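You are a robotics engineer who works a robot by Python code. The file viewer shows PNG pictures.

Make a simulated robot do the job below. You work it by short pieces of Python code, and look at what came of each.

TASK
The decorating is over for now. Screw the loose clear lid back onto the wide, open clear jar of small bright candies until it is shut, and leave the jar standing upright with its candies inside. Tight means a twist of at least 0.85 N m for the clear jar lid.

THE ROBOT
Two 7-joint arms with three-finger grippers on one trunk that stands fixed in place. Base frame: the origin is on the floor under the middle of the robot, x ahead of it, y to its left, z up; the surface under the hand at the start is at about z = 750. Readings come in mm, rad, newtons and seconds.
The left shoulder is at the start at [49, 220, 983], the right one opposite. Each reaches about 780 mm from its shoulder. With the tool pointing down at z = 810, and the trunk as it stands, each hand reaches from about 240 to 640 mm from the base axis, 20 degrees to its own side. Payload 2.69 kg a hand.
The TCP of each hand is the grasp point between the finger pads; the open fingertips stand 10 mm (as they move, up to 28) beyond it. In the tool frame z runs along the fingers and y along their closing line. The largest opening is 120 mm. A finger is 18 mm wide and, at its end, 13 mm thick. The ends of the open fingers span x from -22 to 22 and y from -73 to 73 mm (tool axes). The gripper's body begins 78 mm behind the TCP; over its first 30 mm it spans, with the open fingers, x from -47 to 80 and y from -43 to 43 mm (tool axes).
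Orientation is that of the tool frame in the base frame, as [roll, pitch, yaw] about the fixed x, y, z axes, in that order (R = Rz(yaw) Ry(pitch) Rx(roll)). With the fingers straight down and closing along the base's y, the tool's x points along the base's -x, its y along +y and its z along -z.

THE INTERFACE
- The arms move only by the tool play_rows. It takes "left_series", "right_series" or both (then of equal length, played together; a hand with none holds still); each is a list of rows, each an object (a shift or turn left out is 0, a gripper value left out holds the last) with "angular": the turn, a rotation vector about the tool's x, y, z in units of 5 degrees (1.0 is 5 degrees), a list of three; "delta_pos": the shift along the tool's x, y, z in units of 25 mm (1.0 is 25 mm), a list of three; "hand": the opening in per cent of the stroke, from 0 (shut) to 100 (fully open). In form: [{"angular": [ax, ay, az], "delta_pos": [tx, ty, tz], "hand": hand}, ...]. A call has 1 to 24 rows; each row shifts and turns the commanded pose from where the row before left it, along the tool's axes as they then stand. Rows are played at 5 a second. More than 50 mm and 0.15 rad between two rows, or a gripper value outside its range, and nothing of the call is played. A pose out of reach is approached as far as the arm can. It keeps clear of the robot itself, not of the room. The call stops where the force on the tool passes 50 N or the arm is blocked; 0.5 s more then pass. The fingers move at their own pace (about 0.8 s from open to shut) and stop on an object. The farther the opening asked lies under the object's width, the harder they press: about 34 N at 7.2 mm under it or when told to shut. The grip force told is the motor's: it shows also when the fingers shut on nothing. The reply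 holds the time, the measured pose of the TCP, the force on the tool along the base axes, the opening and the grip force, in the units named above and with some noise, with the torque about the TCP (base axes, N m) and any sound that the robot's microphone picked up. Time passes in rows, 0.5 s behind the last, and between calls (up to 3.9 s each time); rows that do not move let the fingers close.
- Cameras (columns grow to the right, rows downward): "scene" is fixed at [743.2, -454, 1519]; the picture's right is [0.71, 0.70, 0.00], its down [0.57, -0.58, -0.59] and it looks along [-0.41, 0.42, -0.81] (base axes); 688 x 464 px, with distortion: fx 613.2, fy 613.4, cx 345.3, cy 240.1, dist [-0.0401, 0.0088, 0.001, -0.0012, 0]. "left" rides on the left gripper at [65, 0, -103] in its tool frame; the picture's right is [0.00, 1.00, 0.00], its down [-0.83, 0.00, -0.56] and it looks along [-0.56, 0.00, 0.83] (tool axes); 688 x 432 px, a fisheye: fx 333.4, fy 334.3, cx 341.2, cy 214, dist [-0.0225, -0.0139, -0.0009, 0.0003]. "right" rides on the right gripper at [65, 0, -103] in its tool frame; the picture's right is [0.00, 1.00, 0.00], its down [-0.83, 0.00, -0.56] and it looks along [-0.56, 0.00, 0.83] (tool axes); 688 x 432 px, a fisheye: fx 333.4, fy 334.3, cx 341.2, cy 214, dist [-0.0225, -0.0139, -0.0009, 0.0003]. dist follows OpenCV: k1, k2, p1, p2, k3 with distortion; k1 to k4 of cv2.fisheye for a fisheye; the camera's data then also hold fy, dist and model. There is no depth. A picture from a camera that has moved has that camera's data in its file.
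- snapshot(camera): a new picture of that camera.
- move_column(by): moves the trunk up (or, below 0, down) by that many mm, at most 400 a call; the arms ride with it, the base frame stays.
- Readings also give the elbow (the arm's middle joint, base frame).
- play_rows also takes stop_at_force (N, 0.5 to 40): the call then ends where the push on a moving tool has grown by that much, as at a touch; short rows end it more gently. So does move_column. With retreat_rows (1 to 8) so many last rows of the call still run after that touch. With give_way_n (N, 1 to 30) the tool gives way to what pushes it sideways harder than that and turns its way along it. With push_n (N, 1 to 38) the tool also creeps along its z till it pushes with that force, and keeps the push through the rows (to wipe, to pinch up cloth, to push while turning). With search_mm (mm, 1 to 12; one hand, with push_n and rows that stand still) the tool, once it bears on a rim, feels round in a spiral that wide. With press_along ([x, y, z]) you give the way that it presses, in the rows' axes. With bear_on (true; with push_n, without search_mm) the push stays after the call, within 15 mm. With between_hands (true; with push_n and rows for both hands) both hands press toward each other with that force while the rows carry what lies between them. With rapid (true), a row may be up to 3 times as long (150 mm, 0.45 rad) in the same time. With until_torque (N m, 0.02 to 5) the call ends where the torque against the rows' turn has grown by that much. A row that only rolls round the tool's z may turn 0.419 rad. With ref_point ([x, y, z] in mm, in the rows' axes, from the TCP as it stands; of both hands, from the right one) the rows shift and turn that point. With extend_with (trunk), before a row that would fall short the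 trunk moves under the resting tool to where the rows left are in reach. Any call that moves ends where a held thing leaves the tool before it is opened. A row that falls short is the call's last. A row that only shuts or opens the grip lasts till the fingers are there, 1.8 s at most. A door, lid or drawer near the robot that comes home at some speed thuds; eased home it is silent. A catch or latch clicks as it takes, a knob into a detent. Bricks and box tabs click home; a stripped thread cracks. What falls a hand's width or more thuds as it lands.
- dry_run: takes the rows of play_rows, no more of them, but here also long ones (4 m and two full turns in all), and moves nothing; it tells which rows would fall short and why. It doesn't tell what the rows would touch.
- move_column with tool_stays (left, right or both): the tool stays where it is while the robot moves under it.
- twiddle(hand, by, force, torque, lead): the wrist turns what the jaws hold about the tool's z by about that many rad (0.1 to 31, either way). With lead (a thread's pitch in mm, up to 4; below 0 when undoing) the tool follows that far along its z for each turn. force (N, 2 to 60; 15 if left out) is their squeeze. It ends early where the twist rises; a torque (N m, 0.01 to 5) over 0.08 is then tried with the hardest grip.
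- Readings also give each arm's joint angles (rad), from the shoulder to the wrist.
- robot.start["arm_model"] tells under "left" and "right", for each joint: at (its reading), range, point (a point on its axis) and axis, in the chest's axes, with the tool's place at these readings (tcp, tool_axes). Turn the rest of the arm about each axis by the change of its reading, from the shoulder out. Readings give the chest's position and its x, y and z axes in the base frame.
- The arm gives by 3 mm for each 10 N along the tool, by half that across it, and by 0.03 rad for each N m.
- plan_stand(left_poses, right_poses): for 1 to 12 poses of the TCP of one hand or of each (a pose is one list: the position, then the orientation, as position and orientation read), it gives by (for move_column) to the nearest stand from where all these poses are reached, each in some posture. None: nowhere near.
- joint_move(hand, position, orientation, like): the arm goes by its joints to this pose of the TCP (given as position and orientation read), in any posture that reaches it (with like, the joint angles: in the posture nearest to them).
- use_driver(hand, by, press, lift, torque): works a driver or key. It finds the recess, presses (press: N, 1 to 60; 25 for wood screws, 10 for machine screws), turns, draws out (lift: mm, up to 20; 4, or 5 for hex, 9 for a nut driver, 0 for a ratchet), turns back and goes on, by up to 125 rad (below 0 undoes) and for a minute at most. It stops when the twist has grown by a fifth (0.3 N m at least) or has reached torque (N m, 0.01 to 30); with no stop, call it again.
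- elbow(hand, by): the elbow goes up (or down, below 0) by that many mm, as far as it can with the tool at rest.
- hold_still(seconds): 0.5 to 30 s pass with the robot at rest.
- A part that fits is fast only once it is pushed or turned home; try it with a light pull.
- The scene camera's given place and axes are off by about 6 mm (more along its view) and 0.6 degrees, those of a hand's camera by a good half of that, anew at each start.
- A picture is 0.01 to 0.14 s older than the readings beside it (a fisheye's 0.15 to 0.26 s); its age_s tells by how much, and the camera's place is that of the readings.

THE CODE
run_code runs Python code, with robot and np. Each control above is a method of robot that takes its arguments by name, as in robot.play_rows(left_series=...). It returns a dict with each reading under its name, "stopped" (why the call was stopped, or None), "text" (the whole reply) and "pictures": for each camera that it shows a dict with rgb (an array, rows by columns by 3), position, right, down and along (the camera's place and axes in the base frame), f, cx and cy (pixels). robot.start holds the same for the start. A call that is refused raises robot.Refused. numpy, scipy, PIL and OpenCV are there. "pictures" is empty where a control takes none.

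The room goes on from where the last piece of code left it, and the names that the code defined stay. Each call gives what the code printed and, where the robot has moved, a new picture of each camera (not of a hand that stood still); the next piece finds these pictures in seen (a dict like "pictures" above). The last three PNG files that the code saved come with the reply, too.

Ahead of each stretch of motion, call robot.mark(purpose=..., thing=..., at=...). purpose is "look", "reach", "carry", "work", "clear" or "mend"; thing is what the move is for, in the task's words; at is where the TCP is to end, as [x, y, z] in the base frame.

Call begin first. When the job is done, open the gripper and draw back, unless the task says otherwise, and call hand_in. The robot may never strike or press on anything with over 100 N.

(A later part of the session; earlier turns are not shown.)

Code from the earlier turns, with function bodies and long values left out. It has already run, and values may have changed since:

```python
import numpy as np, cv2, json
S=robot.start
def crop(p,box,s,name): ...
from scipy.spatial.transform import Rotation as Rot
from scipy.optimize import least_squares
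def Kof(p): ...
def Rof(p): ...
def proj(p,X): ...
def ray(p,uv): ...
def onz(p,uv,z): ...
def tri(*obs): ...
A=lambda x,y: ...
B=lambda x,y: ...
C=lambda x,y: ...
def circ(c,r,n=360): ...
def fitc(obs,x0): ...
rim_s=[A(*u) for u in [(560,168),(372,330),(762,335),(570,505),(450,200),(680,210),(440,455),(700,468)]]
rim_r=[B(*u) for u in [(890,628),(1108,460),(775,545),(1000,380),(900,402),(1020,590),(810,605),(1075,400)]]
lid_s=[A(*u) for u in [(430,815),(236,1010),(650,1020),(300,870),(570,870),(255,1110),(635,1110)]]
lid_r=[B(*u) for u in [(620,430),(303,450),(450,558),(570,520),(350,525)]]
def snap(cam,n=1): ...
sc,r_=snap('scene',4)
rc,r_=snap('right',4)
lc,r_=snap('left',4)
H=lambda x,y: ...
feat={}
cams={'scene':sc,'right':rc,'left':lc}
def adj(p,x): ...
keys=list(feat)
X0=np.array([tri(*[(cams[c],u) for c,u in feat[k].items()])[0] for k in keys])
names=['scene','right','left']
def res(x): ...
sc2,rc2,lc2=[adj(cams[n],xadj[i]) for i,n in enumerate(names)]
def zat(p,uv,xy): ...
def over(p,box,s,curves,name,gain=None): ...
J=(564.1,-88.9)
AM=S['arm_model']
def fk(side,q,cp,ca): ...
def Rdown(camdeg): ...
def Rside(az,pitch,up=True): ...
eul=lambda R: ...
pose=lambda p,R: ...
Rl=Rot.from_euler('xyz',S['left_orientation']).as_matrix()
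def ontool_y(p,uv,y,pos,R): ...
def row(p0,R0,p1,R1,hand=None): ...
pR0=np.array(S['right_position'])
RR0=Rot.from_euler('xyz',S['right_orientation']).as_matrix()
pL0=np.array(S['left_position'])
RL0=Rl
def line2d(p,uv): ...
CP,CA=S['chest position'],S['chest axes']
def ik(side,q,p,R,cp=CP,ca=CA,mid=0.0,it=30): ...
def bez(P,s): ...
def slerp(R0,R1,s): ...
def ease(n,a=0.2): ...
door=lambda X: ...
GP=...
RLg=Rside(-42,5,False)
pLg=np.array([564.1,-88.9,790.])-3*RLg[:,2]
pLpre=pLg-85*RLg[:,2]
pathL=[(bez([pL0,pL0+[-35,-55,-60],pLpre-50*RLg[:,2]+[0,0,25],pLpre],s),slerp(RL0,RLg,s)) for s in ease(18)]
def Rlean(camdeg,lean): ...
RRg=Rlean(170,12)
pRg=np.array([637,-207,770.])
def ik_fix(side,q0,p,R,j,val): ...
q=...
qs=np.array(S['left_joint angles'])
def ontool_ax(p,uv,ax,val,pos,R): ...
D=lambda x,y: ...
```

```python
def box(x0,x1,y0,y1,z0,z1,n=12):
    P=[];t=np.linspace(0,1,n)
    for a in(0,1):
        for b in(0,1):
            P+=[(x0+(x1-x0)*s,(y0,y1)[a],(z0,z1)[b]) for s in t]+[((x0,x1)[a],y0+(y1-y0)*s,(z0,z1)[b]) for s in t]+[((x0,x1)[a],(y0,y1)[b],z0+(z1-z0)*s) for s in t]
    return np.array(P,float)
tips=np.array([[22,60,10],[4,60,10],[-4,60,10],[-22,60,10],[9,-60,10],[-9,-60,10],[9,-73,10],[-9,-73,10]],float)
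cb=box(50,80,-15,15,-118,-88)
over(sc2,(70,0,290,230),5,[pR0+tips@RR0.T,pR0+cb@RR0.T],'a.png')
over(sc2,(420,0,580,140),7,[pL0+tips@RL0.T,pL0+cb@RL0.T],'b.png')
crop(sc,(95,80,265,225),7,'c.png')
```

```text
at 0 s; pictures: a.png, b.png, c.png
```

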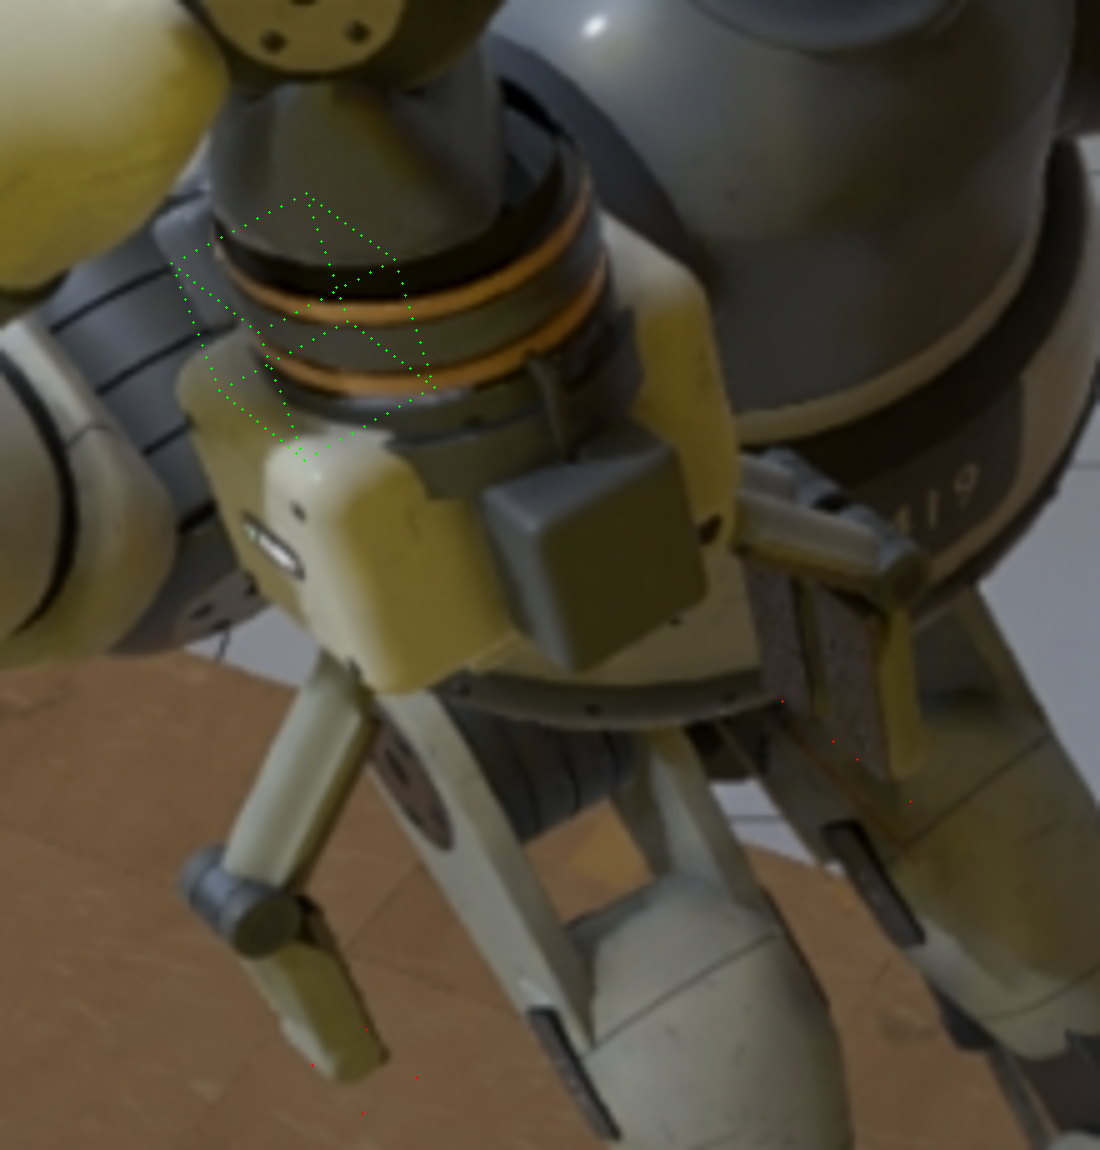

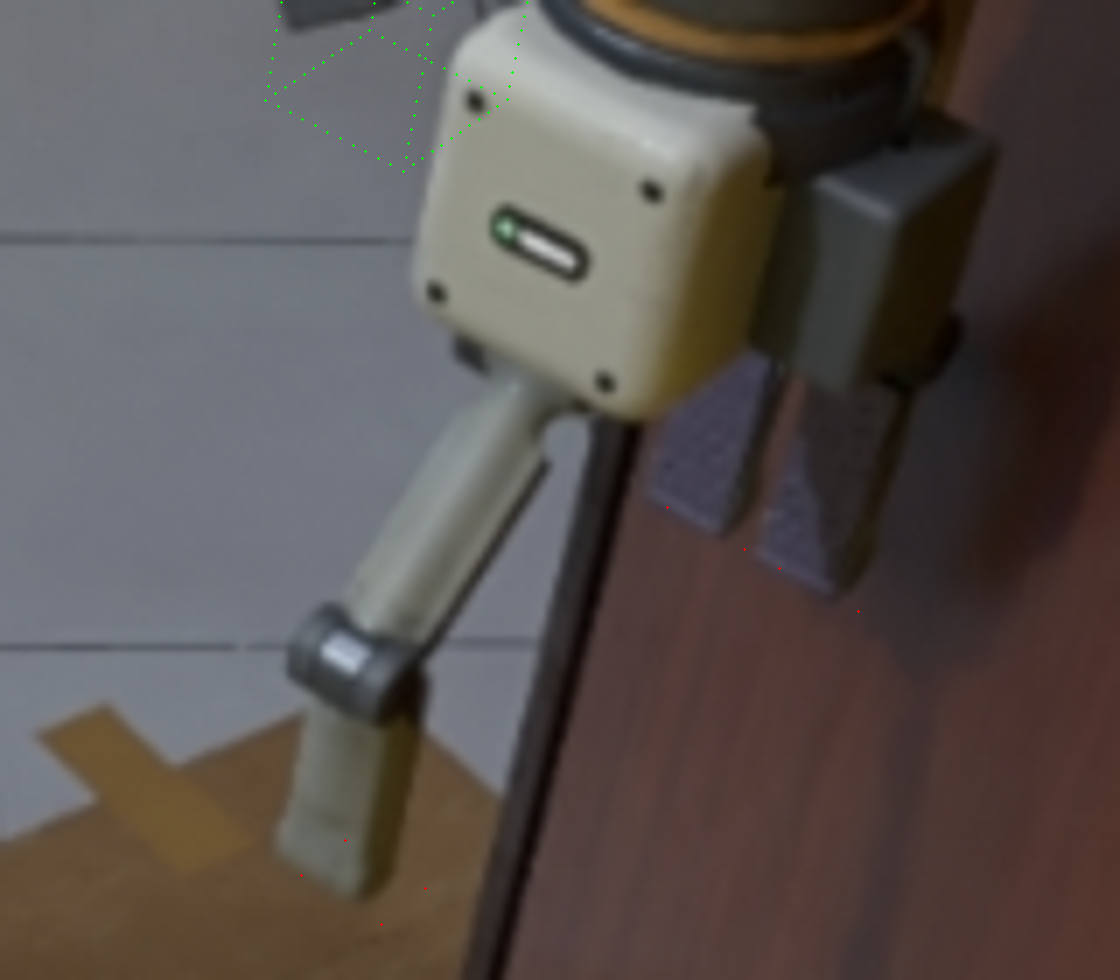

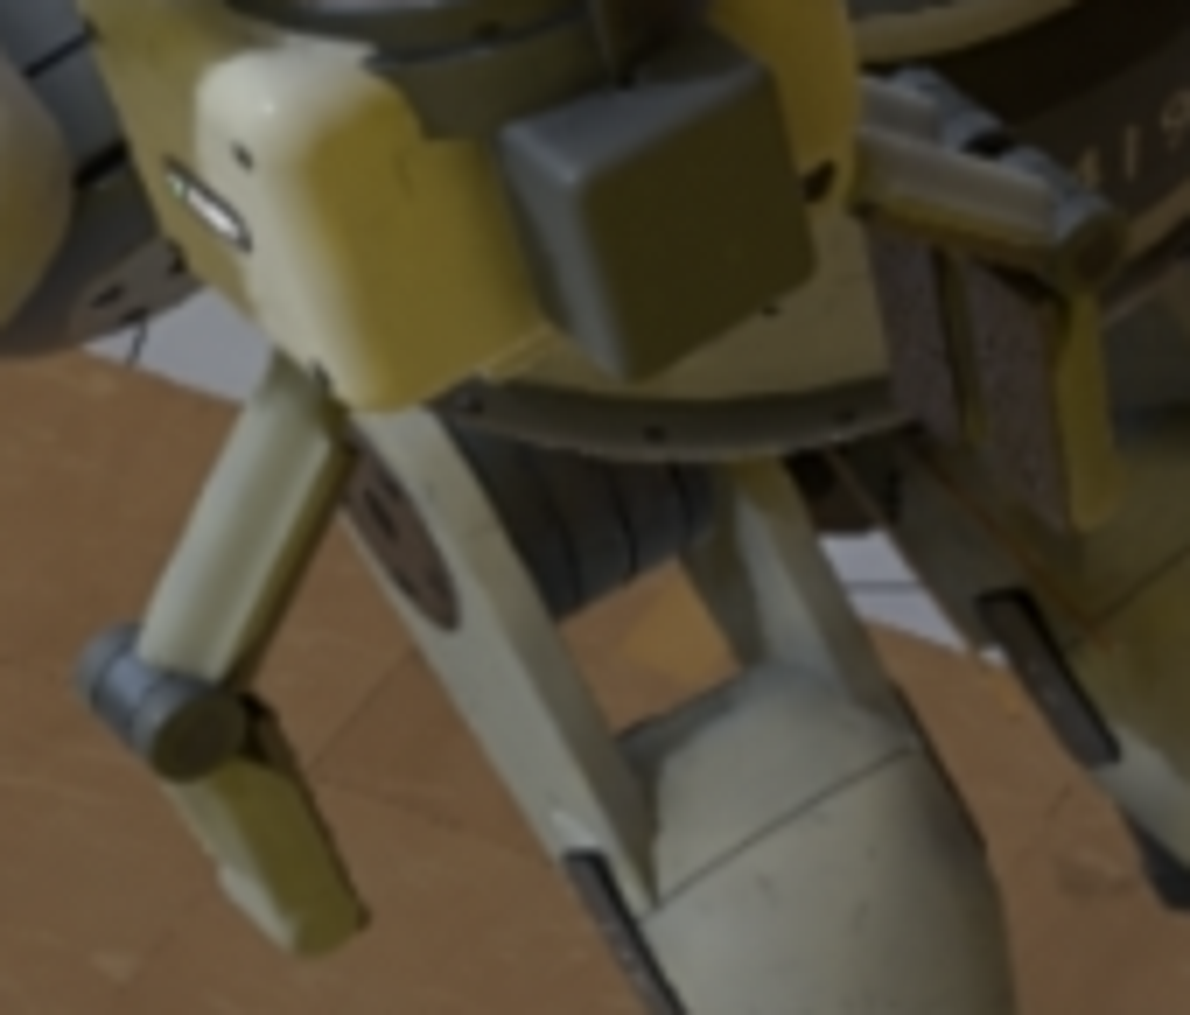

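```python
def adjc(p,x):
    q=dict(p);Rc=Rof(p);u,_,vt=np.linalg.svd(Rc);Rc=u@vt
    q['position']=p['position']+Rc.T@x[:3];R=Rot.from_rotvec(x[3:6]).as_matrix().T@Rc
    q['right'],q['down'],q['along']=R
    return q
E=lambda x,y:np.array([95+(x+.5)/7-.5,80+(y+.5)/7-.5])
def gpts(g):
    zt,yp,yk,zk,dx,w=g
    return {'s+':(w,-yp,zt),'s-':(-w,-yp,zt),'d1':(13+w,yp,zt),'d2':(13-w,yp,zt),'d3':(-13+w,yp,zt),'d4':(-13-w,yp,zt),'ks+':(dx,-yk,zk),'ks-':(-dx,-yk,zk),'kd+':(13+dx,yk,zk),'kd-':(-13-dx,yk,zk)}
gobs=[('scene','L','d1',D(508,497)),('scene','L','d2',D(578,535)),('scene','L','d3',D(617,556)),('scene','L','d4',D(690,598)),
('scene','R','ks-',E(198,733)),('scene','R','kd-',E(1097,250)),('scene','R','s-',E(368,918)),
('left','L','ks+',H(176,487)),('left','L','kd+',H(1206,418)),('right','R','ks+',H(203,489)),('right','R','kd+',H(1221,421))]
for k,a,b in zip(['s+','s-','d1','d2','d3','d4'],[(362,335),(381,408),(997,275),(979,354),(970,393),(951,463)],[(389,337),(404,412),(1018,282),(998,357),(988,398),(969,467)]):
    gobs+=[('left','L',k,H(*a)),('right','R',k,H(*b))]
TP={'L':(pL0,RL0),'R':(pR0,RR0)}
g0=np.array([9,60,68,-45,10.5,8.7])
def res(x,show=False):
    cc={n:adjc(cams[n],x[6*i:6*i+6]) for i,n in enumerate(names)}
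    g=x[19:25];X=x[25:].reshape(-1,3);out=[]
    for k,Xi in zip(keys,X):
        for c,u in feat[k].items(): out+=list((proj(cc[c],Xi)[0]-u)/0.4)
        if isinstance(k,tuple): out.append((Xi[2]-x[18])/0.7)
        if k=='corner': out.append((Xi[2]-750)/3)
    G=gpts(g)
    for c,h,k,u in gobs:
        e=proj(cc[c],TP[h][0]+TP[h][1]@np.array(G[k]))[0]-u;out+=list(e/0.8)
        if show:print(c,h,k,e)
    out+=list((g-g0)/[2,0.7,3,5,1,0.4])
    out+=list(x[0:3]/[3.5,3.5,6])+list(x[3:6]/0.007)
    for i in(1,2): out+=list(x[6*i:6*i+3]/[2,2,3])+list(x[6*i+3:6*i+6]/0.004)
    return np.array(out)
r=least_squares(res,np.r_[np.zeros(18),760,g0,X0.ravel()],x_scale='jac');res(r.x,True)
print(r.cost,len(r.fun),r.x[:18].reshape(3,6),r.x[18:25])
for k,X in zip(keys,r.x[25:].reshape(-1,3)):
    if not isinstance(k,tuple):print(k,X)
XA=dict(zip(names,r.x[:18].reshape(3,6)));FX=dict(zip(keys,r.x[25:].reshape(-1,3)))
sc2,rc2,lc2=[adjc(cams[n],XA[n]) for n in names]
print('rim',fitc([(sc2,rim_s),(rc2,rim_r)],[570,-90,860,45]))
print('lid',fitc([(sc2,lid_s),(rc2,lid_r)],[640,-200,765,45]))
hb=zat(sc2,H(1238,740),FX['screw'][:2]);print('handle base',hb)
print('handle',onz(sc2,[H(1130,725),H(1112,665),H(1095,590),H(1086,545),H(1073,560)],hb[2]))
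```

```text
scene L d1 [ 0.094 -0.618]
scene L d2 [ 0.493 -0.356]
scene L d3 [ 0.406 -0.351]
scene L d4 [ 0.639 -0.504]
scene R ks- [0.616 0.257]
scene R kd- [-0.071  0.145]
scene R s- [ 0.339 -0.345]
left L ks+ [-0.665  0.575]
left L kd+ [-0.704 -0.365]
right R ks+ [-0.666  0.378]
right R kd+ [-0.488 -0.335]
left L s+ [ 0.573 -0.029]
right R s+ [-0.199  0.02 ]
left L s- [0.161 0.34 ]
right R s- [ 0.615 -0.37 ]
left L d1 [-0.128 -0.33 ]
right R d1 [-0.845 -0.14 ]
left L d2 [0.2   0.378]
right R d2 [0.191 1.609]
left L d3 [-0.015  0.215]
right R d3 [0.311 0.036]
left L d4 [ 0.392 -0.945]
right R d4 [ 0.37  -1.241]
36.22147211943397 209 [[ 2.269  2.21   1.878  0.01  -0.002  0.   ]
 [-1.84   2.557  2.916  0.     0.002 -0.001]
 [ 3.099  2.57   4.517 -0.006  0.006 -0.008]] [757.805   7.653  60.449  72.842 -42.752  10.06    8.548]
corner [599.83   34.904 748.883]
crumb [674.411 -50.871 751.207]
screw [758.705 -81.731 777.63 ]
tc1 [ 635.553 -321.079  777.826]
tc2 [ 442.492 -129.818  778.346]
rim (array([569.231, -86.548, 861.747,  47.721]), array([0.054, 0.751, 0.094, 0.36 , 1.053, 0.293, 0.88 , 0.505, 0.43 , 0.514, 0.791, 0.114, 0.18 , 1.092, 0.732, 0.078]))
lid (array([ 642.846, -204.872,  759.764,   51.492]), array([0.269, 0.184, 0.188, 1.005, 0.248, 1.068, 0.632, 0.888, 0.092, 0.669, 0.723, 0.642]))
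handle base [758.331 -81.718 956.153]
handle [[ 715.12  -112.506  956.153]
 [ 689.935  -90.263  956.153]
 [ 658.275  -58.268  956.153]
 [ 638.473  -37.263  956.153]
 [ 638.916  -50.543  956.153]]
at 0 s; pictures: none, as the robot has not moved
```

```python
J=np.array([569.2,-86.5]);L=np.array([642.8,-204.9]);ZT=749.3;ZR=861.7
def grip_pts(w=120):
    h=w/2;dz=(120-w)*0.33
    P=[box(-22,22,h,h+13,-42+dz,10+dz,8),box(-9,9,-h-13,-h,-42+dz,10+dz,8),box(-24,24,h+5,h+20.5,-50+dz,-35+dz,4),box(-11,11,-h-20.5,-h-5,-50+dz,-35+dz,4),
       box(-26,26,-45,45,-135,-78,6),box(-47,-26,-17,17,-125,-85,4),box(45,82,-18,18,-130,-92,5)]
    t=np.linspace(0,1,6)[:,None]
    for sx,sy in((22,1),(-22,1),(9,-1),(-9,-1)):P.append(np.array([sx,sy*(h+19),-47+dz])*(1-t)+np.array([sx,sy*42,-88])*t)
    for z in(-140,-165,-190,-220,-250):P.append(circ((0,0,z),45,16))
    return np.vstack(P)
def dcyl(X,c,r,zt):
    a=np.linalg.norm(X[:,:2]-c,axis=1)-r;b=X[:,2]-zt
    return np.where((a>0)&(b>0),np.hypot(a,b),np.maximum(a,b))
def dseg(X,a,b):
    a=np.array(a,float);b=np.array(b,float);t=np.clip((X-a)@(b-a)/((b-a)@(b-a)),0,1);return np.linalg.norm(X-a-t[:,None]*(b-a),axis=1)
def clear(X):
    e1=(X[:,:2]-[599.8,34.9])@np.array([-0.703,0.711]);e2=(X[:,:2]-[599.8,34.9])@np.array([0.711,0.703])
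    tr=np.maximum(np.maximum((X[:,0]+X[:,1]-316)/2**.5,X[:,2]-780),e1)
    return {k:int(round(v.min())) for k,v in dict(jar=dcyl(X,J,50.5,ZR+1),dark=dcyl(X,[737,-279],42,860),tray=tr,table=np.maximum(np.maximum(e1,e2),X[:,2]-ZT),
      handle=np.minimum(dseg(X,(643,-42,956),(715,-112,956)),dseg(X,(758,-82,956),(715,-112,956)))-13,door=door(X)).items()}
RRg=Rlean(166,12)
# the middle of the fingertip ends (16 mm beyond the TCP at the lid's width) is to stand 6 mm over the table, contact 4 mm up the pads
pRg=np.array([*L,ZT+10])-12*RRg[:,2];print(pRg)
pRpre=pRg-60*RRg[:,2]
n=16
pathR=[(bez([pR0,pR0+[130,15,-40],pRpre-75*RRg[:,2],pRpre],s),slerp(RR0,RRg,min(1,s*1.15))) for s in ease(n)]
for p,R in pathR+[(pRg-d*RRg[:,2],RRg) for d in(40,20,0)]:print(p.round(),clear(p+grip_pts()@R.T))
print(clear(pRg+grip_pts(102)@RRg.T))
def rows(p0,R0,path,hand=None):
    out=[]
    for i,(p,R) in enumerate(path):
        h=hand[i] if isinstance(hand,(list,np.ndarray)) else hand
        out.append(row(p0,R0,p,R,h));p0,R0=np.array(p,float),R
    return out
rr=rows(pR0,RR0,pathR);print(max(np.linalg.norm(x['delta_pos'])*25 for x in rr))
print(robot.dry_run(right_series=rows(pR0,RR0,pathR+[(pRg,RRg),(pRg+[4,0,0],RRg)]))['text'])
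```

```text
[ 640.379 -204.296  771.038]
[ 322. -253. 1042.] {'jar': 258, 'dark': 399, 'tray': 252, 'table': 283, 'handle': 325, 'door': 361}
[ 336. -252. 1038.] {'jar': 243, 'dark': 384, 'tray': 247, 'table': 278, 'handle': 310, 'door': 349}
[ 361. -248. 1029.] {'jar': 220, 'dark': 359, 'tray': 238, 'table': 269, 'handle': 284, 'door': 329}
[ 393. -243. 1016.] {'jar': 189, 'dark': 325, 'tray': 224, 'table': 255, 'handle': 251, 'door': 302}
[ 425. -238. 1001.] {'jar': 158, 'dark': 292, 'tray': 209, 'table': 240, 'handle': 217, 'door': 275}
[ 456. -232.  985.] {'jar': 129, 'dark': 259, 'tray': 192, 'table': 223, 'handle': 185, 'door': 249}
[ 487. -226.  967.] {'jar': 103, 'dark': 227, 'tray': 175, 'table': 205, 'handle': 157, 'door': 223}
[ 516. -221.  949.] {'jar': 80, 'dark': 195, 'tray': 156, 'table': 187, 'handle': 130, 'door': 198}
[ 542. -215.  931.] {'jar': 56, 'dark': 164, 'tray': 137, 'table': 168, 'handle': 105, 'door': 175}
[ 567. -211.  912.] {'jar': 35, 'dark': 136, 'tray': 118, 'table': 149, 'handle': 84, 'door': 154}
[ 588. -207.  892.] {'jar': 16, 'dark': 112, 'tray': 98, 'table': 129, 'handle': 68, 'door': 136}
[ 605. -203.  873.] {'jar': 3, 'dark': 94, 'tray': 82, 'table': 110, 'handle': 59, 'door': 122}
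[ 618. -202.  855.] {'jar': 7, 'dark': 82, 'tray': 63, 'table': 91, 'handle': 60, 'door': 111}
[ 625. -201.  841.] {'jar': 8, 'dark': 75, 'tray': 49, 'table': 77, 'handle': 66, 'door': 106}
[ 628. -201.  832.] {'jar': 6, 'dark': 73, 'tray': 41, 'table': 69, 'handle': 72, 'door': 104}
[ 628. -201.  830.] {'jar': 5, 'dark': 72, 'tray': 38, 'table': 66, 'handle': 72, 'door': 104}
[ 632. -202.  810.] {'jar': 7, 'dark': 68, 'tray': 19, 'table': 47, 'handle': 72, 'door': 102}
[ 636. -203.  791.] {'jar': 11, 'dark': 57, 'tray': 15, 'table': 27, 'handle': 74, 'door': 99}
[ 640. -204.  771.] {'jar': 15, 'dark': 48, 'tray': 16, 'table': 7, 'handle': 80, 'door': 97}
{'jar': 19, 'dark': 48, 'tray': 17, 'table': 2, 'handle': 80, 'door': 104}
35.86448721343538
every row is in reach
at 0 s; pictures: scene
```

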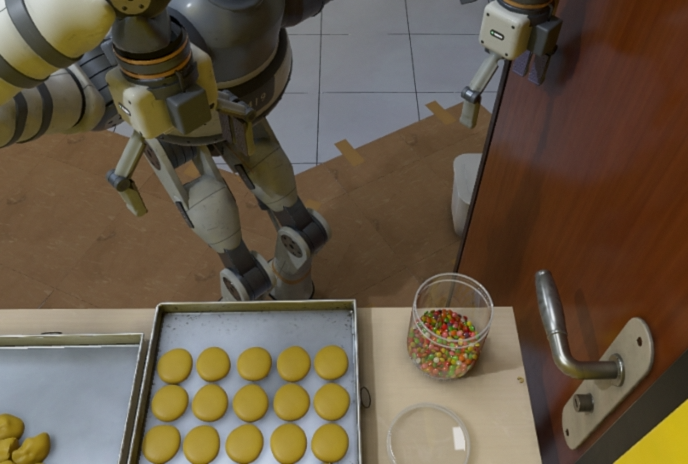

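```python
for cd in(150,155,160):
    RRg=Rlean(cd,13);pRg=np.array([*L,ZT+10.5])-12*RRg[:,2]
    pRpre=pRg+[-6,-12,60]
    pathR=[(bez([pR0,pR0+[130,5,-40],pRpre+[-15,-22,75],pRpre],s),slerp(RR0,RRg,min(1,s*1.15))) for s in ease(16)]
    cl_=[clear(p+grip_pts()@R.T) for p,R in pathR+[(pRg*s+pRpre*(1-s),RRg) for s in(.3,.6,.8,1)]]
    print(cd,{k:min(c[k] for c in cl_) for k in cl_[0]},cl_[-1])
    print(robot.dry_run(right_series=rows(pR0,RR0,pathR+[(pRg,RRg),(pRg+[3,0,0],RRg)]))['text'])
```

```text
150 {'jar': 0, 'dark': 53, 'tray': 8, 'table': 7, 'handle': 63, 'door': 92} {'jar': 0, 'dark': 53, 'tray': 12, 'table': 7, 'handle': 71, 'door': 92}
every row is in reach
155 {'jar': 8, 'dark': 52, 'tray': 9, 'table': 7, 'handle': 64, 'door': 93} {'jar': 8, 'dark': 52, 'tray': 12, 'table': 7, 'handle': 75, 'door': 93}
every row is in reach
160 {'jar': 18, 'dark': 50, 'tray': 11, 'table': 7, 'handle': 66, 'door': 95} {'jar': 18, 'dark': 50, 'tray': 13, 'table': 7, 'handle': 78, 'door': 95}
every row is in reach
at 0 s; pictures: scene
```

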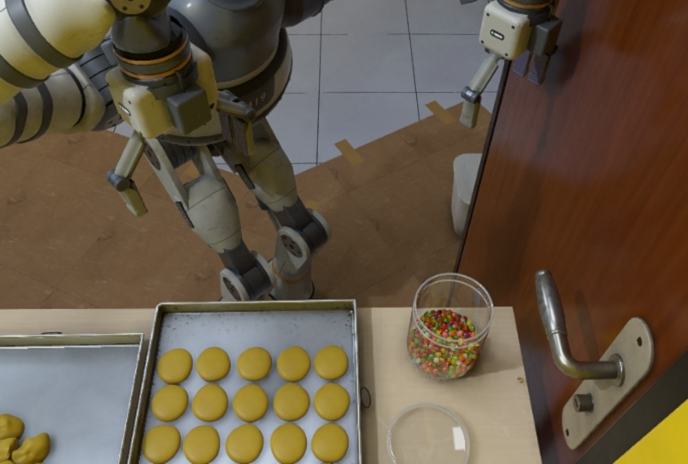

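```python
RLg=Rside(-43,5,False);pLg=np.array([*J,789.])-2*RLg[:,2]
pLpre=pLg-100*RLg[:,2]
print(clear(pLg+grip_pts()@RLg.T),clear(pLg+grip_pts(101)@RLg.T))
pL1=np.array([418,88,940.]);RL1=slerp(RL0,RLg,0.17)
leg1=[(pL0+(pL1-pL0)*s,slerp(RL0,RL1,s*s)) for s in ease(6,0.3)]
q=np.array(S['left_joint angles'])
for p,R in leg1:
    q,e,pts=ik('left',q,p,R);print(p.round(),q.round(2),pts[3].round(),clear(p+grip_pts()@R.T)['door'])
print(robot.dry_run(left_series=rows(pL0,RL0,leg1))['text'])
for q3 in(0.25,0.33):
    qe,c,pts=ik_fix('left',[2.6,0.1,0.6,2.1,-0.3,0.9,-0.8],pLpre,RLg,2,q3);print(qe)
    for s in np.linspace(0,1,11):
        t,T,pts,_=fk('left',q+(qe-q)*s,CP,CA)
        print(round(s,2),t.round(),pts[3].round(),door(pts[3:6]).round(),clear(t+grip_pts()@T.T))
    q2=qe
    for s in(.25,.5,.75,1):
        q2,e,pts=ik('left',q2,pLpre+(pLg-pLpre)*s,RLg);print(q2.round(2),door(pts[3:6]).round())
```

```text
{'jar': 10, 'dark': 206, 'tray': 36, 'table': 17, 'handle': 134, 'door': 62} {'jar': 0, 'dark': 198, 'tray': 45, 'table': 17, 'handle': 135, 'door': 72}
[448. 129. 990.] [ 2.96  0.31  0.84  1.38 -0.64 -1.52  0.7 ] [ 230.  289. 1203.] 2
[441. 120. 980.] [ 2.97  0.32  0.85  1.45 -0.66 -1.46  0.74] [ 228.  292. 1203.] 12
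[434. 110. 967.] [ 2.97  0.35  0.9   1.57 -0.71 -1.38  0.81] [ 226.  301. 1202.] 25
[426.  99. 954.] [ 2.97  0.4   0.94  1.7  -0.8  -1.27  0.89] [ 223.  315. 1199.] 37
[420.  91. 944.] [ 2.97  0.45  0.98  1.83 -0.9  -1.18  0.97] [ 219.  328. 1196.] 47
[418.  88. 940.] [ 2.97  0.47  0.99  1.88 -0.95 -1.14  1.  ] [ 218.  333. 1194.] 51
every row is in reach
[ 2.456 -0.102  0.25   2.042 -0.528  1.409 -0.169]
0.0 [418.  88. 940.] [ 218.  333. 1194.] [ 94.  98. 145.] {'jar': 149, 'dark': 397, 'tray': 153, 'table': 184, 'handle': 217, 'door': 51}
0.1 [427.  48. 906.] [ 233.  318. 1189.] [ 93.  96. 142.] {'jar': 121, 'dark': 367, 'tray': 126, 'table': 141, 'handle': 204, 'door': 65}
0.2 [435.  13. 876.] [ 248.  303. 1181.] [ 93.  96. 140.] {'jar': 102, 'dark': 345, 'tray': 102, 'table': 105, 'handle': 186, 'door': 79}
0.3 [443. -15. 851.] [ 262.  288. 1173.] [ 94.  96. 140.] {'jar': 85, 'dark': 328, 'tray': 82, 'table': 75, 'handle': 175, 'door': 90}
0.4 [452. -37. 831.] [ 274.  274. 1163.] [ 96.  98. 140.] {'jar': 57, 'dark': 316, 'tray': 64, 'table': 51, 'handle': 170, 'door': 90}
0.5 [461. -51. 814.] [ 286.  259. 1151.] [ 98. 100. 142.] {'jar': 36, 'dark': 300, 'tray': 48, 'table': 32, 'handle': 172, 'door': 91}
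0.6 [471. -57. 802.] [ 296.  244. 1139.] [101. 103. 143.] {'jar': 22, 'dark': 286, 'tray': 34, 'table': 19, 'handle': 177, 'door': 94}
0.7 [481. -55. 794.] [ 305.  229. 1126.] [106. 107. 146.] {'jar': 18, 'dark': 280, 'tray': 23, 'table': 13, 'handle': 185, 'door': 91}
0.8 [489. -48. 790.] [ 312.  214. 1112.] [111. 112. 148.] {'jar': 23, 'dark': 283, 'tray': 17, 'table': 13, 'handle': 180, 'door': 82}
0.9 [494. -34. 791.] [ 318.  199. 1097.] [117. 117. 150.] {'jar': 38, 'dark': 294, 'tray': 28, 'table': 19, 'handle': 171, 'door': 73}
1.0 [495. -17. 798.] [ 322.  185. 1082.] [125. 123. 153.] {'jar': 57, 'dark': 305, 'tray': 41, 'table': 31, 'handle': 165, 'door': 66}
[ 2.44 -0.13  0.27  1.95 -0.5   1.34 -0.15] [130. 127. 152.]
[ 2.41 -0.16  0.29  1.84 -0.48  1.27 -0.13] [136. 131. 151.]
[ 2.38 -0.19  0.31  1.74 -0.46  1.2  -0.1 ] [141. 134. 150.]
[ 2.35 -0.22  0.32  1.62 -0.45  1.12 -0.08] [147. 138. 149.]
[ 2.422  0.011  0.33   2.042 -0.575  1.343 -0.278]
0.0 [418.  88. 940.] [ 218.  333. 1194.] [ 94.  98. 145.] {'jar': 149, 'dark': 397, 'tray': 153, 'table': 184, 'handle': 217, 'door': 51}
0.1 [428.  49. 907.] [ 233.  321. 1187.] [ 91.  94. 140.] {'jar': 122, 'dark': 368, 'tray': 128, 'table': 142, 'handle': 205, 'door': 64}
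0.2 [436.  15. 880.] [ 248.  309. 1179.] [ 89.  92. 137.] {'jar': 104, 'dark': 347, 'tray': 106, 'table': 107, 'handle': 187, 'door': 77}
0.3 [444. -14. 857.] [ 262.  298. 1169.] [ 88.  90. 136.] {'jar': 84, 'dark': 331, 'tray': 88, 'table': 78, 'handle': 174, 'door': 86}
0.4 [452. -36. 838.] [ 274.  286. 1158.] [ 87.  90. 136.] {'jar': 55, 'dark': 319, 'tray': 72, 'table': 56, 'handle': 168, 'door': 85}
0.5 [461. -51. 823.] [ 286.  274. 1146.] [ 87.  90. 137.] {'jar': 33, 'dark': 297, 'tray': 57, 'table': 37, 'handle': 169, 'door': 86}
0.6 [471. -58. 812.] [ 297.  262. 1133.] [ 88.  91. 139.] {'jar': 19, 'dark': 283, 'tray': 44, 'table': 22, 'handle': 173, 'door': 89}
0.7 [480. -57. 803.] [ 306.  250. 1120.] [ 89.  94. 141.] {'jar': 14, 'dark': 277, 'tray': 32, 'table': 15, 'handle': 177, 'door': 92}
0.8 [488. -50. 798.] [ 315.  239. 1105.] [ 92.  97. 145.] {'jar': 20, 'dark': 280, 'tray': 22, 'table': 13, 'handle': 171, 'door': 83}
0.9 [493. -36. 796.] [ 322.  227. 1090.] [ 95. 100. 149.] {'jar': 35, 'dark': 292, 'tray': 26, 'table': 18, 'handle': 166, 'door': 74}
1.0 [495. -17. 798.] [ 327.  215. 1074.] [ 99. 105. 153.] {'jar': 57, 'dark': 305, 'tray': 41, 'table': 31, 'handle': 165, 'door': 66}
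[ 2.4  -0.02  0.36  1.95 -0.55  1.28 -0.26] [106. 109. 152.]
[ 2.38 -0.06  0.38  1.84 -0.53  1.21 -0.23] [112. 113. 151.]
[ 2.35 -0.09  0.4   1.74 -0.51  1.15 -0.21] [119. 118. 150.]
[ 2.32 -0.13  0.41  1.62 -0.5   1.07 -0.18] [126. 122. 149.]
at 0 s; pictures: scene
```

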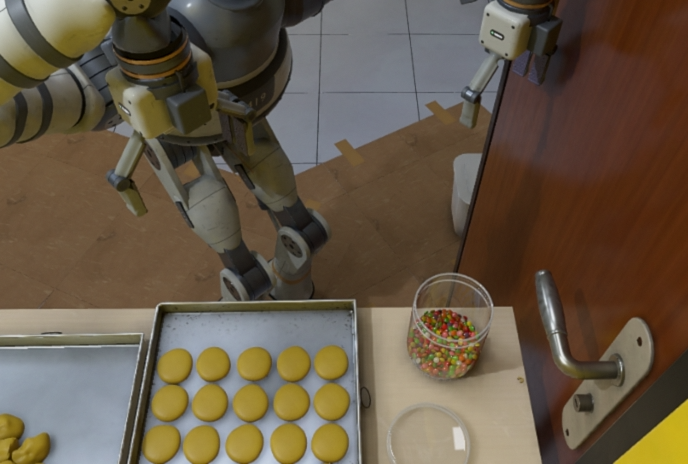

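```python
def st(r,s): return np.array(r[s+'_position']),Rot.from_euler('xyz',r[s+'_orientation']).as_matrix()
robot.mark(purpose='reach',thing='clear jar of small bright candies',at=[float(v) for v in pLg])
r1=robot.play_rows(left_series=rows(pL0,RL0,leg1,100));print(r1['text'])
```

```text
time_s: 1.6
left_position: [417.7, 86.1, 939.3]
left_orientation: [-3.056, 0.251, 3.047]
left_contact_force: [-0.5, -1.0, -0.3]
left_torque: [0.05, 0.03, 0.03]
left_gripper_width: 119.8
left_finger_force: 0.1
left_joint angles: [2.848, 0.534, 1.15, 1.881, -1.066, -1.248, 1.082]
left_elbow: [237.3, 346.3, 1171.7]
right_position: [316.7, -253.9, 1044.0]
right_orientation: [3.141, 0.001, 3.141]
right_contact_force: [0.0, 1.0, 0.6]
right_torque: [-0.01, 0.05, -0.01]
right_gripper_width: 120.0
right_finger_force: 0.0
right_joint angles: [2.962, 0.941, 1.393, 1.813, -0.859, -1.997, 0.979]
right_elbow: [169.0, -441.0, 1134.2]
left joints allow a turn about the tool's z of: [4.189, -1.92]
trunk travel left (down, up): [-353.0, 85.0]
chest position: [31.1, -0.2, 991.1]
chest axes: [[0.9034, 0.0, -0.4288], [0.0, 1.0, -0.0001], [0.4288, 0.0001, 0.9034]]
at 2 s; pictures: scene, left
```

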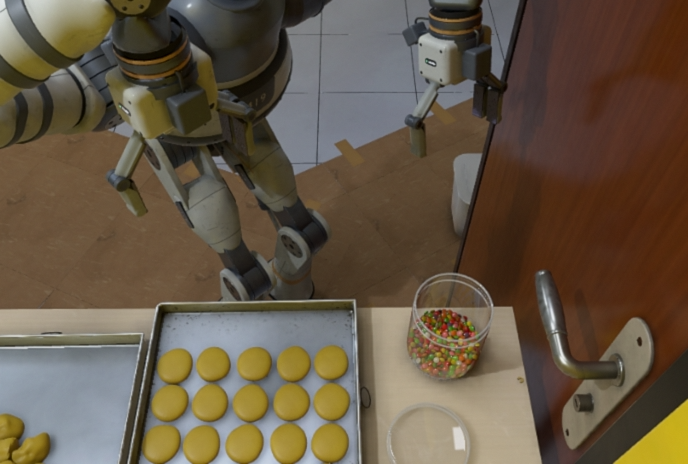

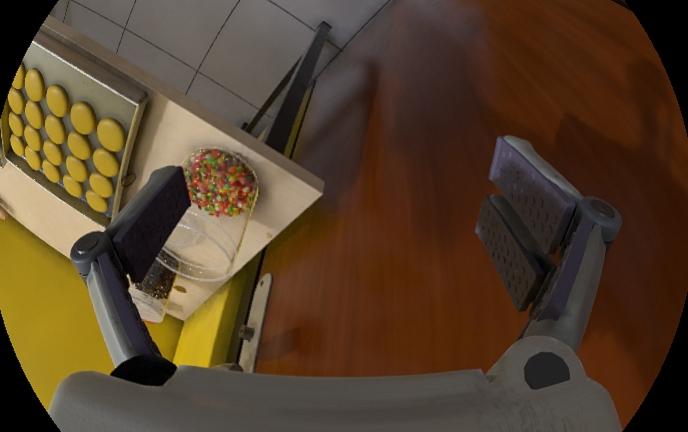

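```python
CP,CA=r1['chest position'],r1['chest axes']
l1,_=snap('left',3);l1c=adjc(l1,XA['left'])
over(l1c,(130,120,340,310),5,[circ((*J,ZR),47.7,120),circ((*J,ZR-16),47.7,120),circ((*J,760),50,120),np.array([FX['corner'],FX['crumb'],FX['screw']])],'a.png')
q=np.array(r1['left_joint angles'])
pLpre=pLg-108*RLg[:,2]+[0,0,6]
for q3 in(0.15,0.25):
    qe,c,pts=ik_fix('left',[2.6,0.1,0.6,2.1,-0.3,0.9,-0.8],pLpre,RLg,2,q3);print(qe)
    for s in np.linspace(0,1,11):
        t,T,pts,_=fk('left',q+(qe-q)*s,CP,CA)
        print(round(s,2),t.round(),pts[3].round(),door(pts[3:6]).round(),clear(t+grip_pts()@T.T))
```

```text
[ 2.513 -0.231  0.15   2.085 -0.474  1.499 -0.034]
0.0 [418.  86. 941.] [ 235.  346. 1170.] [ 72.  82. 146.] {'jar': 149, 'dark': 396, 'tray': 154, 'table': 183, 'handle': 217, 'door': 52}
0.1 [418.  39. 902.] [ 249.  327. 1168.] [ 76.  87. 150.] {'jar': 125, 'dark': 369, 'tray': 122, 'table': 139, 'handle': 206, 'door': 77}
0.2 [417.  -2. 868.] [ 261.  307. 1164.] [ 81.  92. 154.] {'jar': 115, 'dark': 352, 'tray': 95, 'table': 103, 'handle': 193, 'door': 100}
0.3 [418. -34. 839.] [ 273.  287. 1159.] [ 87.  97. 158.] {'jar': 88, 'dark': 341, 'tray': 73, 'table': 73, 'handle': 187, 'door': 107}
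0.4 [423. -57. 816.] [ 283.  267. 1152.] [ 94. 103. 160.] {'jar': 66, 'dark': 327, 'tray': 53, 'table': 49, 'handle': 190, 'door': 109}
0.5 [431. -70. 797.] [ 291.  247. 1144.] [102. 110. 162.] {'jar': 47, 'dark': 307, 'tray': 36, 'table': 30, 'handle': 195, 'door': 110}
0.6 [444. -73. 784.] [ 298.  227. 1136.] [111. 117. 163.] {'jar': 32, 'dark': 294, 'tray': 25, 'table': 16, 'handle': 200, 'door': 112}
0.7 [458. -66. 777.] [ 304.  207. 1126.] [121. 124. 162.] {'jar': 24, 'dark': 288, 'tray': 18, 'table': 10, 'handle': 205, 'door': 112}
0.8 [472. -52. 778.] [ 308.  188. 1115.] [133. 131. 160.] {'jar': 27, 'dark': 290, 'tray': 17, 'table': 15, 'handle': 203, 'door': 97}
0.9 [484. -33. 787.] [ 310.  168. 1104.] [145. 139. 157.] {'jar': 42, 'dark': 301, 'tray': 23, 'table': 25, 'handle': 184, 'door': 80}
1.0 [489. -12. 805.] [ 311.  149. 1093.] [158. 147. 153.] {'jar': 64, 'dark': 312, 'tray': 41, 'table': 39, 'handle': 165, 'door': 66}
[ 2.482 -0.077  0.25   2.085 -0.543  1.417 -0.182]
0.0 [418.  86. 941.] [ 235.  346. 1170.] [ 72.  82. 146.] {'jar': 149, 'dark': 396, 'tray': 154, 'table': 183, 'handle': 217, 'door': 52}
0.1 [420.  41. 905.] [ 248.  331. 1166.] [ 74.  84. 148.] {'jar': 126, 'dark': 370, 'tray': 125, 'table': 139, 'handle': 207, 'door': 74}
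0.2 [420.   1. 874.] [ 260.  315. 1161.] [ 76.  86. 149.] {'jar': 116, 'dark': 354, 'tray': 102, 'table': 103, 'handle': 192, 'door': 95}
0.3 [422. -30. 849.] [ 272.  300. 1155.] [ 79.  89. 151.] {'jar': 85, 'dark': 342, 'tray': 83, 'table': 72, 'handle': 184, 'door': 100}
0.4 [426. -54. 829.] [ 282.  284. 1148.] [ 83.  93. 152.] {'jar': 61, 'dark': 322, 'tray': 66, 'table': 49, 'handle': 184, 'door': 101}
0.5 [434. -69. 813.] [ 291.  268. 1140.] [ 87.  96. 154.] {'jar': 40, 'dark': 302, 'tray': 51, 'table': 31, 'handle': 186, 'door': 102}
0.6 [446. -73. 802.] [ 299.  253. 1131.] [ 93. 101. 155.] {'jar': 25, 'dark': 288, 'tray': 38, 'table': 19, 'handle': 191, 'door': 104}
0.7 [459. -69. 794.] [ 306.  237. 1121.] [ 99. 105. 156.] {'jar': 18, 'dark': 281, 'tray': 27, 'table': 13, 'handle': 197, 'door': 106}
0.8 [472. -56. 791.] [ 312.  221. 1111.] [106. 110. 155.] {'jar': 21, 'dark': 284, 'tray': 21, 'table': 14, 'handle': 188, 'door': 98}
0.9 [483. -36. 795.] [ 317.  206. 1100.] [113. 115. 155.] {'jar': 38, 'dark': 298, 'tray': 23, 'table': 23, 'handle': 175, 'door': 81}
1.0 [489. -12. 805.] [ 320.  191. 1089.] [122. 121. 153.] {'jar': 64, 'dark': 312, 'tray': 41, 'table': 39, 'handle': 165, 'door': 66}
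at 2 s; pictures: a.png
```

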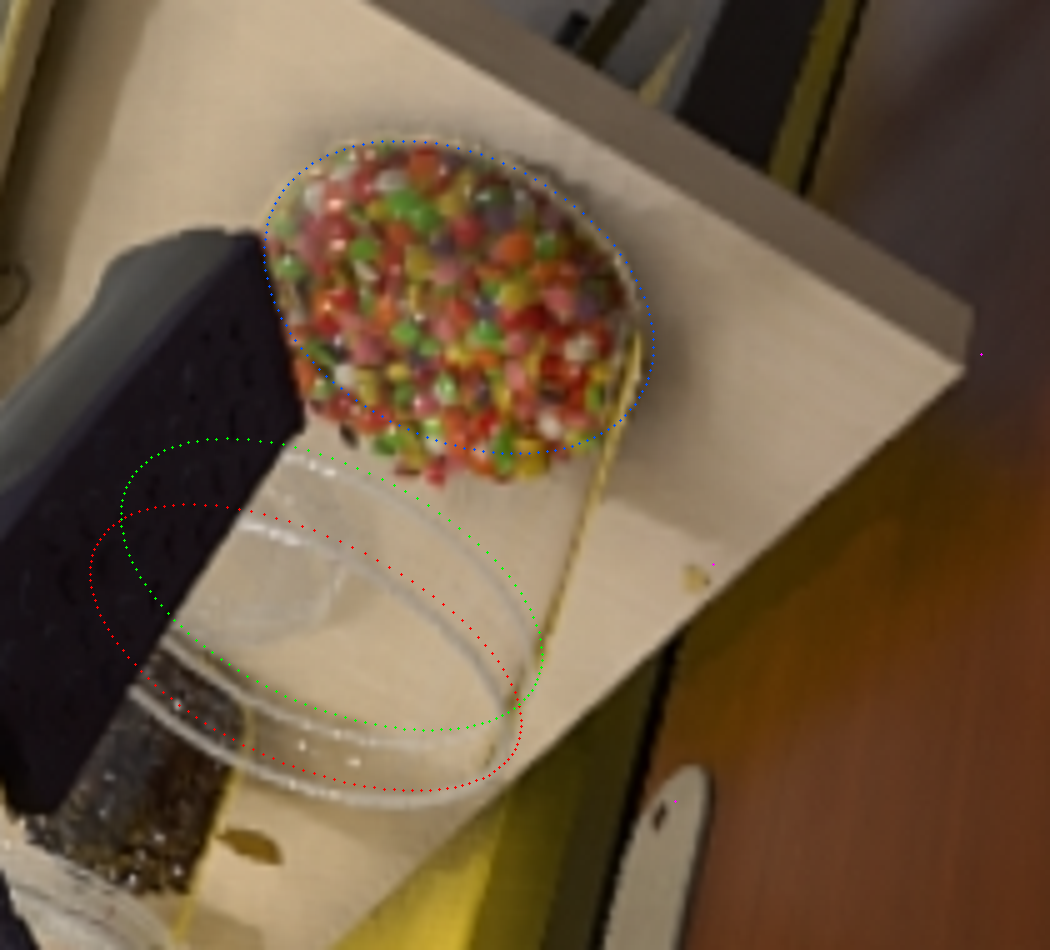

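```python
pLpre=pLg-108*RLg[:,2]+[0,0,12]
qe,c,pts=ik_fix('left',[2.6,0.1,0.6,2.1,-0.3,0.9,-0.8],pLpre,RLg,2,0.2);print(qe,pLpre,eul(RLg))
try:
    r2=robot.joint_move(hand='left',position=[float(v) for v in pLpre],orientation=[float(v) for v in eul(RLg)],like=[float(v) for v in qe]);print(r2['text'])
except robot.Refused as e: print('refused',e)
```

```text
[ 2.522 -0.157  0.2    2.098 -0.506  1.455 -0.098] [489.057 -11.766 810.587] [np.float64(-3.1415926535897927), np.float64(1.4835298641951802), np.float64(2.3911010752322315)]
time_s: 5.0
left_position: [488.8, -12.1, 809.7]
left_orientation: [3.133, 1.481, 2.381]
left_contact_force: [0.6, 0.3, 0.6]
left_torque: [0.02, 0.04, -0.01]
left_gripper_width: 119.8
left_finger_force: 0.2
left_joint angles: [2.52, -0.147, 0.206, 2.098, -0.513, 1.447, -0.108]
left_elbow: [312.2, 170.4, 1097.6]
right_position: [316.9, -253.9, 1043.9]
right_orientation: [3.141, 0.001, 3.141]
right_contact_force: [0.6, 0.0, -0.1]
right_torque: [0.02, -0.01, 0.0]
right_gripper_width: 120.0
right_finger_force: 0.1
right_joint angles: [2.96, 0.942, 1.391, 1.815, -0.86, -1.993, 0.979]
right_elbow: [169.0, -441.0, 1134.2]
trunk travel left (down, up): [-353.0, 85.0]
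chest position: [30.9, 0.5, 992.0]
chest axes: [[0.9041, 0.0, -0.4273], [0.0, 1.0, 0.0], [0.4273, 0.0, 0.9041]]
at 5 s; pictures: scene, left
```

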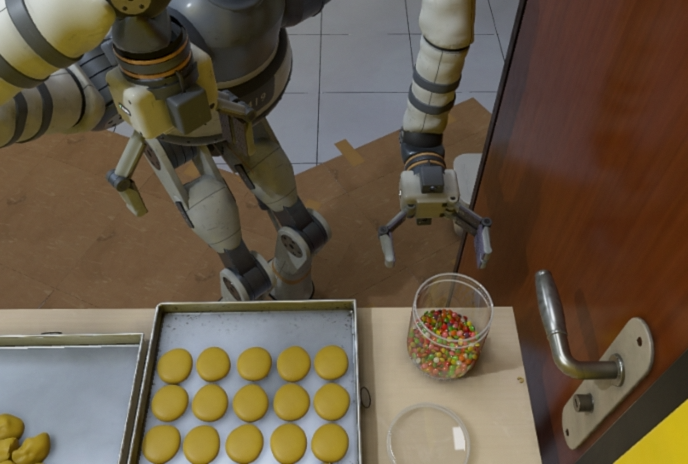

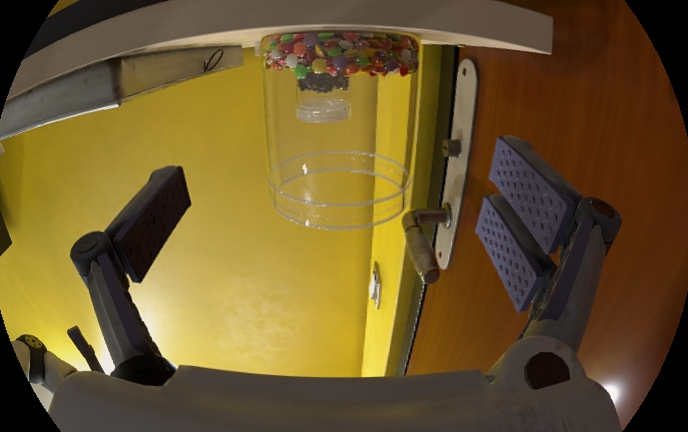

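```python
CP,CA=r2['chest position'],r2['chest axes']
l2,_=snap('left',3);l2c=adjc(l2,XA['left']);s2,_=snap('scene',3);s2c=adjc(s2,XA['scene'])
hl=np.linspace((643,-42,956),(715,-112,956),20)
over(l2c,(250,10,570,300),4,[circ((*J,ZR),47.7,120),circ((*J,ZR-16),47.7,120),circ((*J,770),50,120),np.array([FX['corner'],FX['screw']]),hl],'a.png')
p,R=st(r2,'left');G=np.array(list(gpts(r.x[19:25]).values()))
over(s2c,(360,150,520,300),7,[p+G@R.T],'b.png')
print(tri((l2c,(431,277)),(s2c,H(1086,551))),tri((l2c,(411,220)),(s2c,H(1130,728))),tri((l2c,(441,258)),(s2c,H(1280,682))))
```

```text
(array([639. , -33.9, 950.6]), [array([-1.1, -2.1]), array([ 0.9, -1.8])]) (array([ 716.2, -107.6,  951.9]), [array([-2. , -1.9]), array([ 2.4, -2.2])]) (array([ 755.9,  -75.9, 1013.1]), [array([-1.3, -2.2]), array([ 1.9, -3.2])])
at 5 s; pictures: a.png, b.png
```

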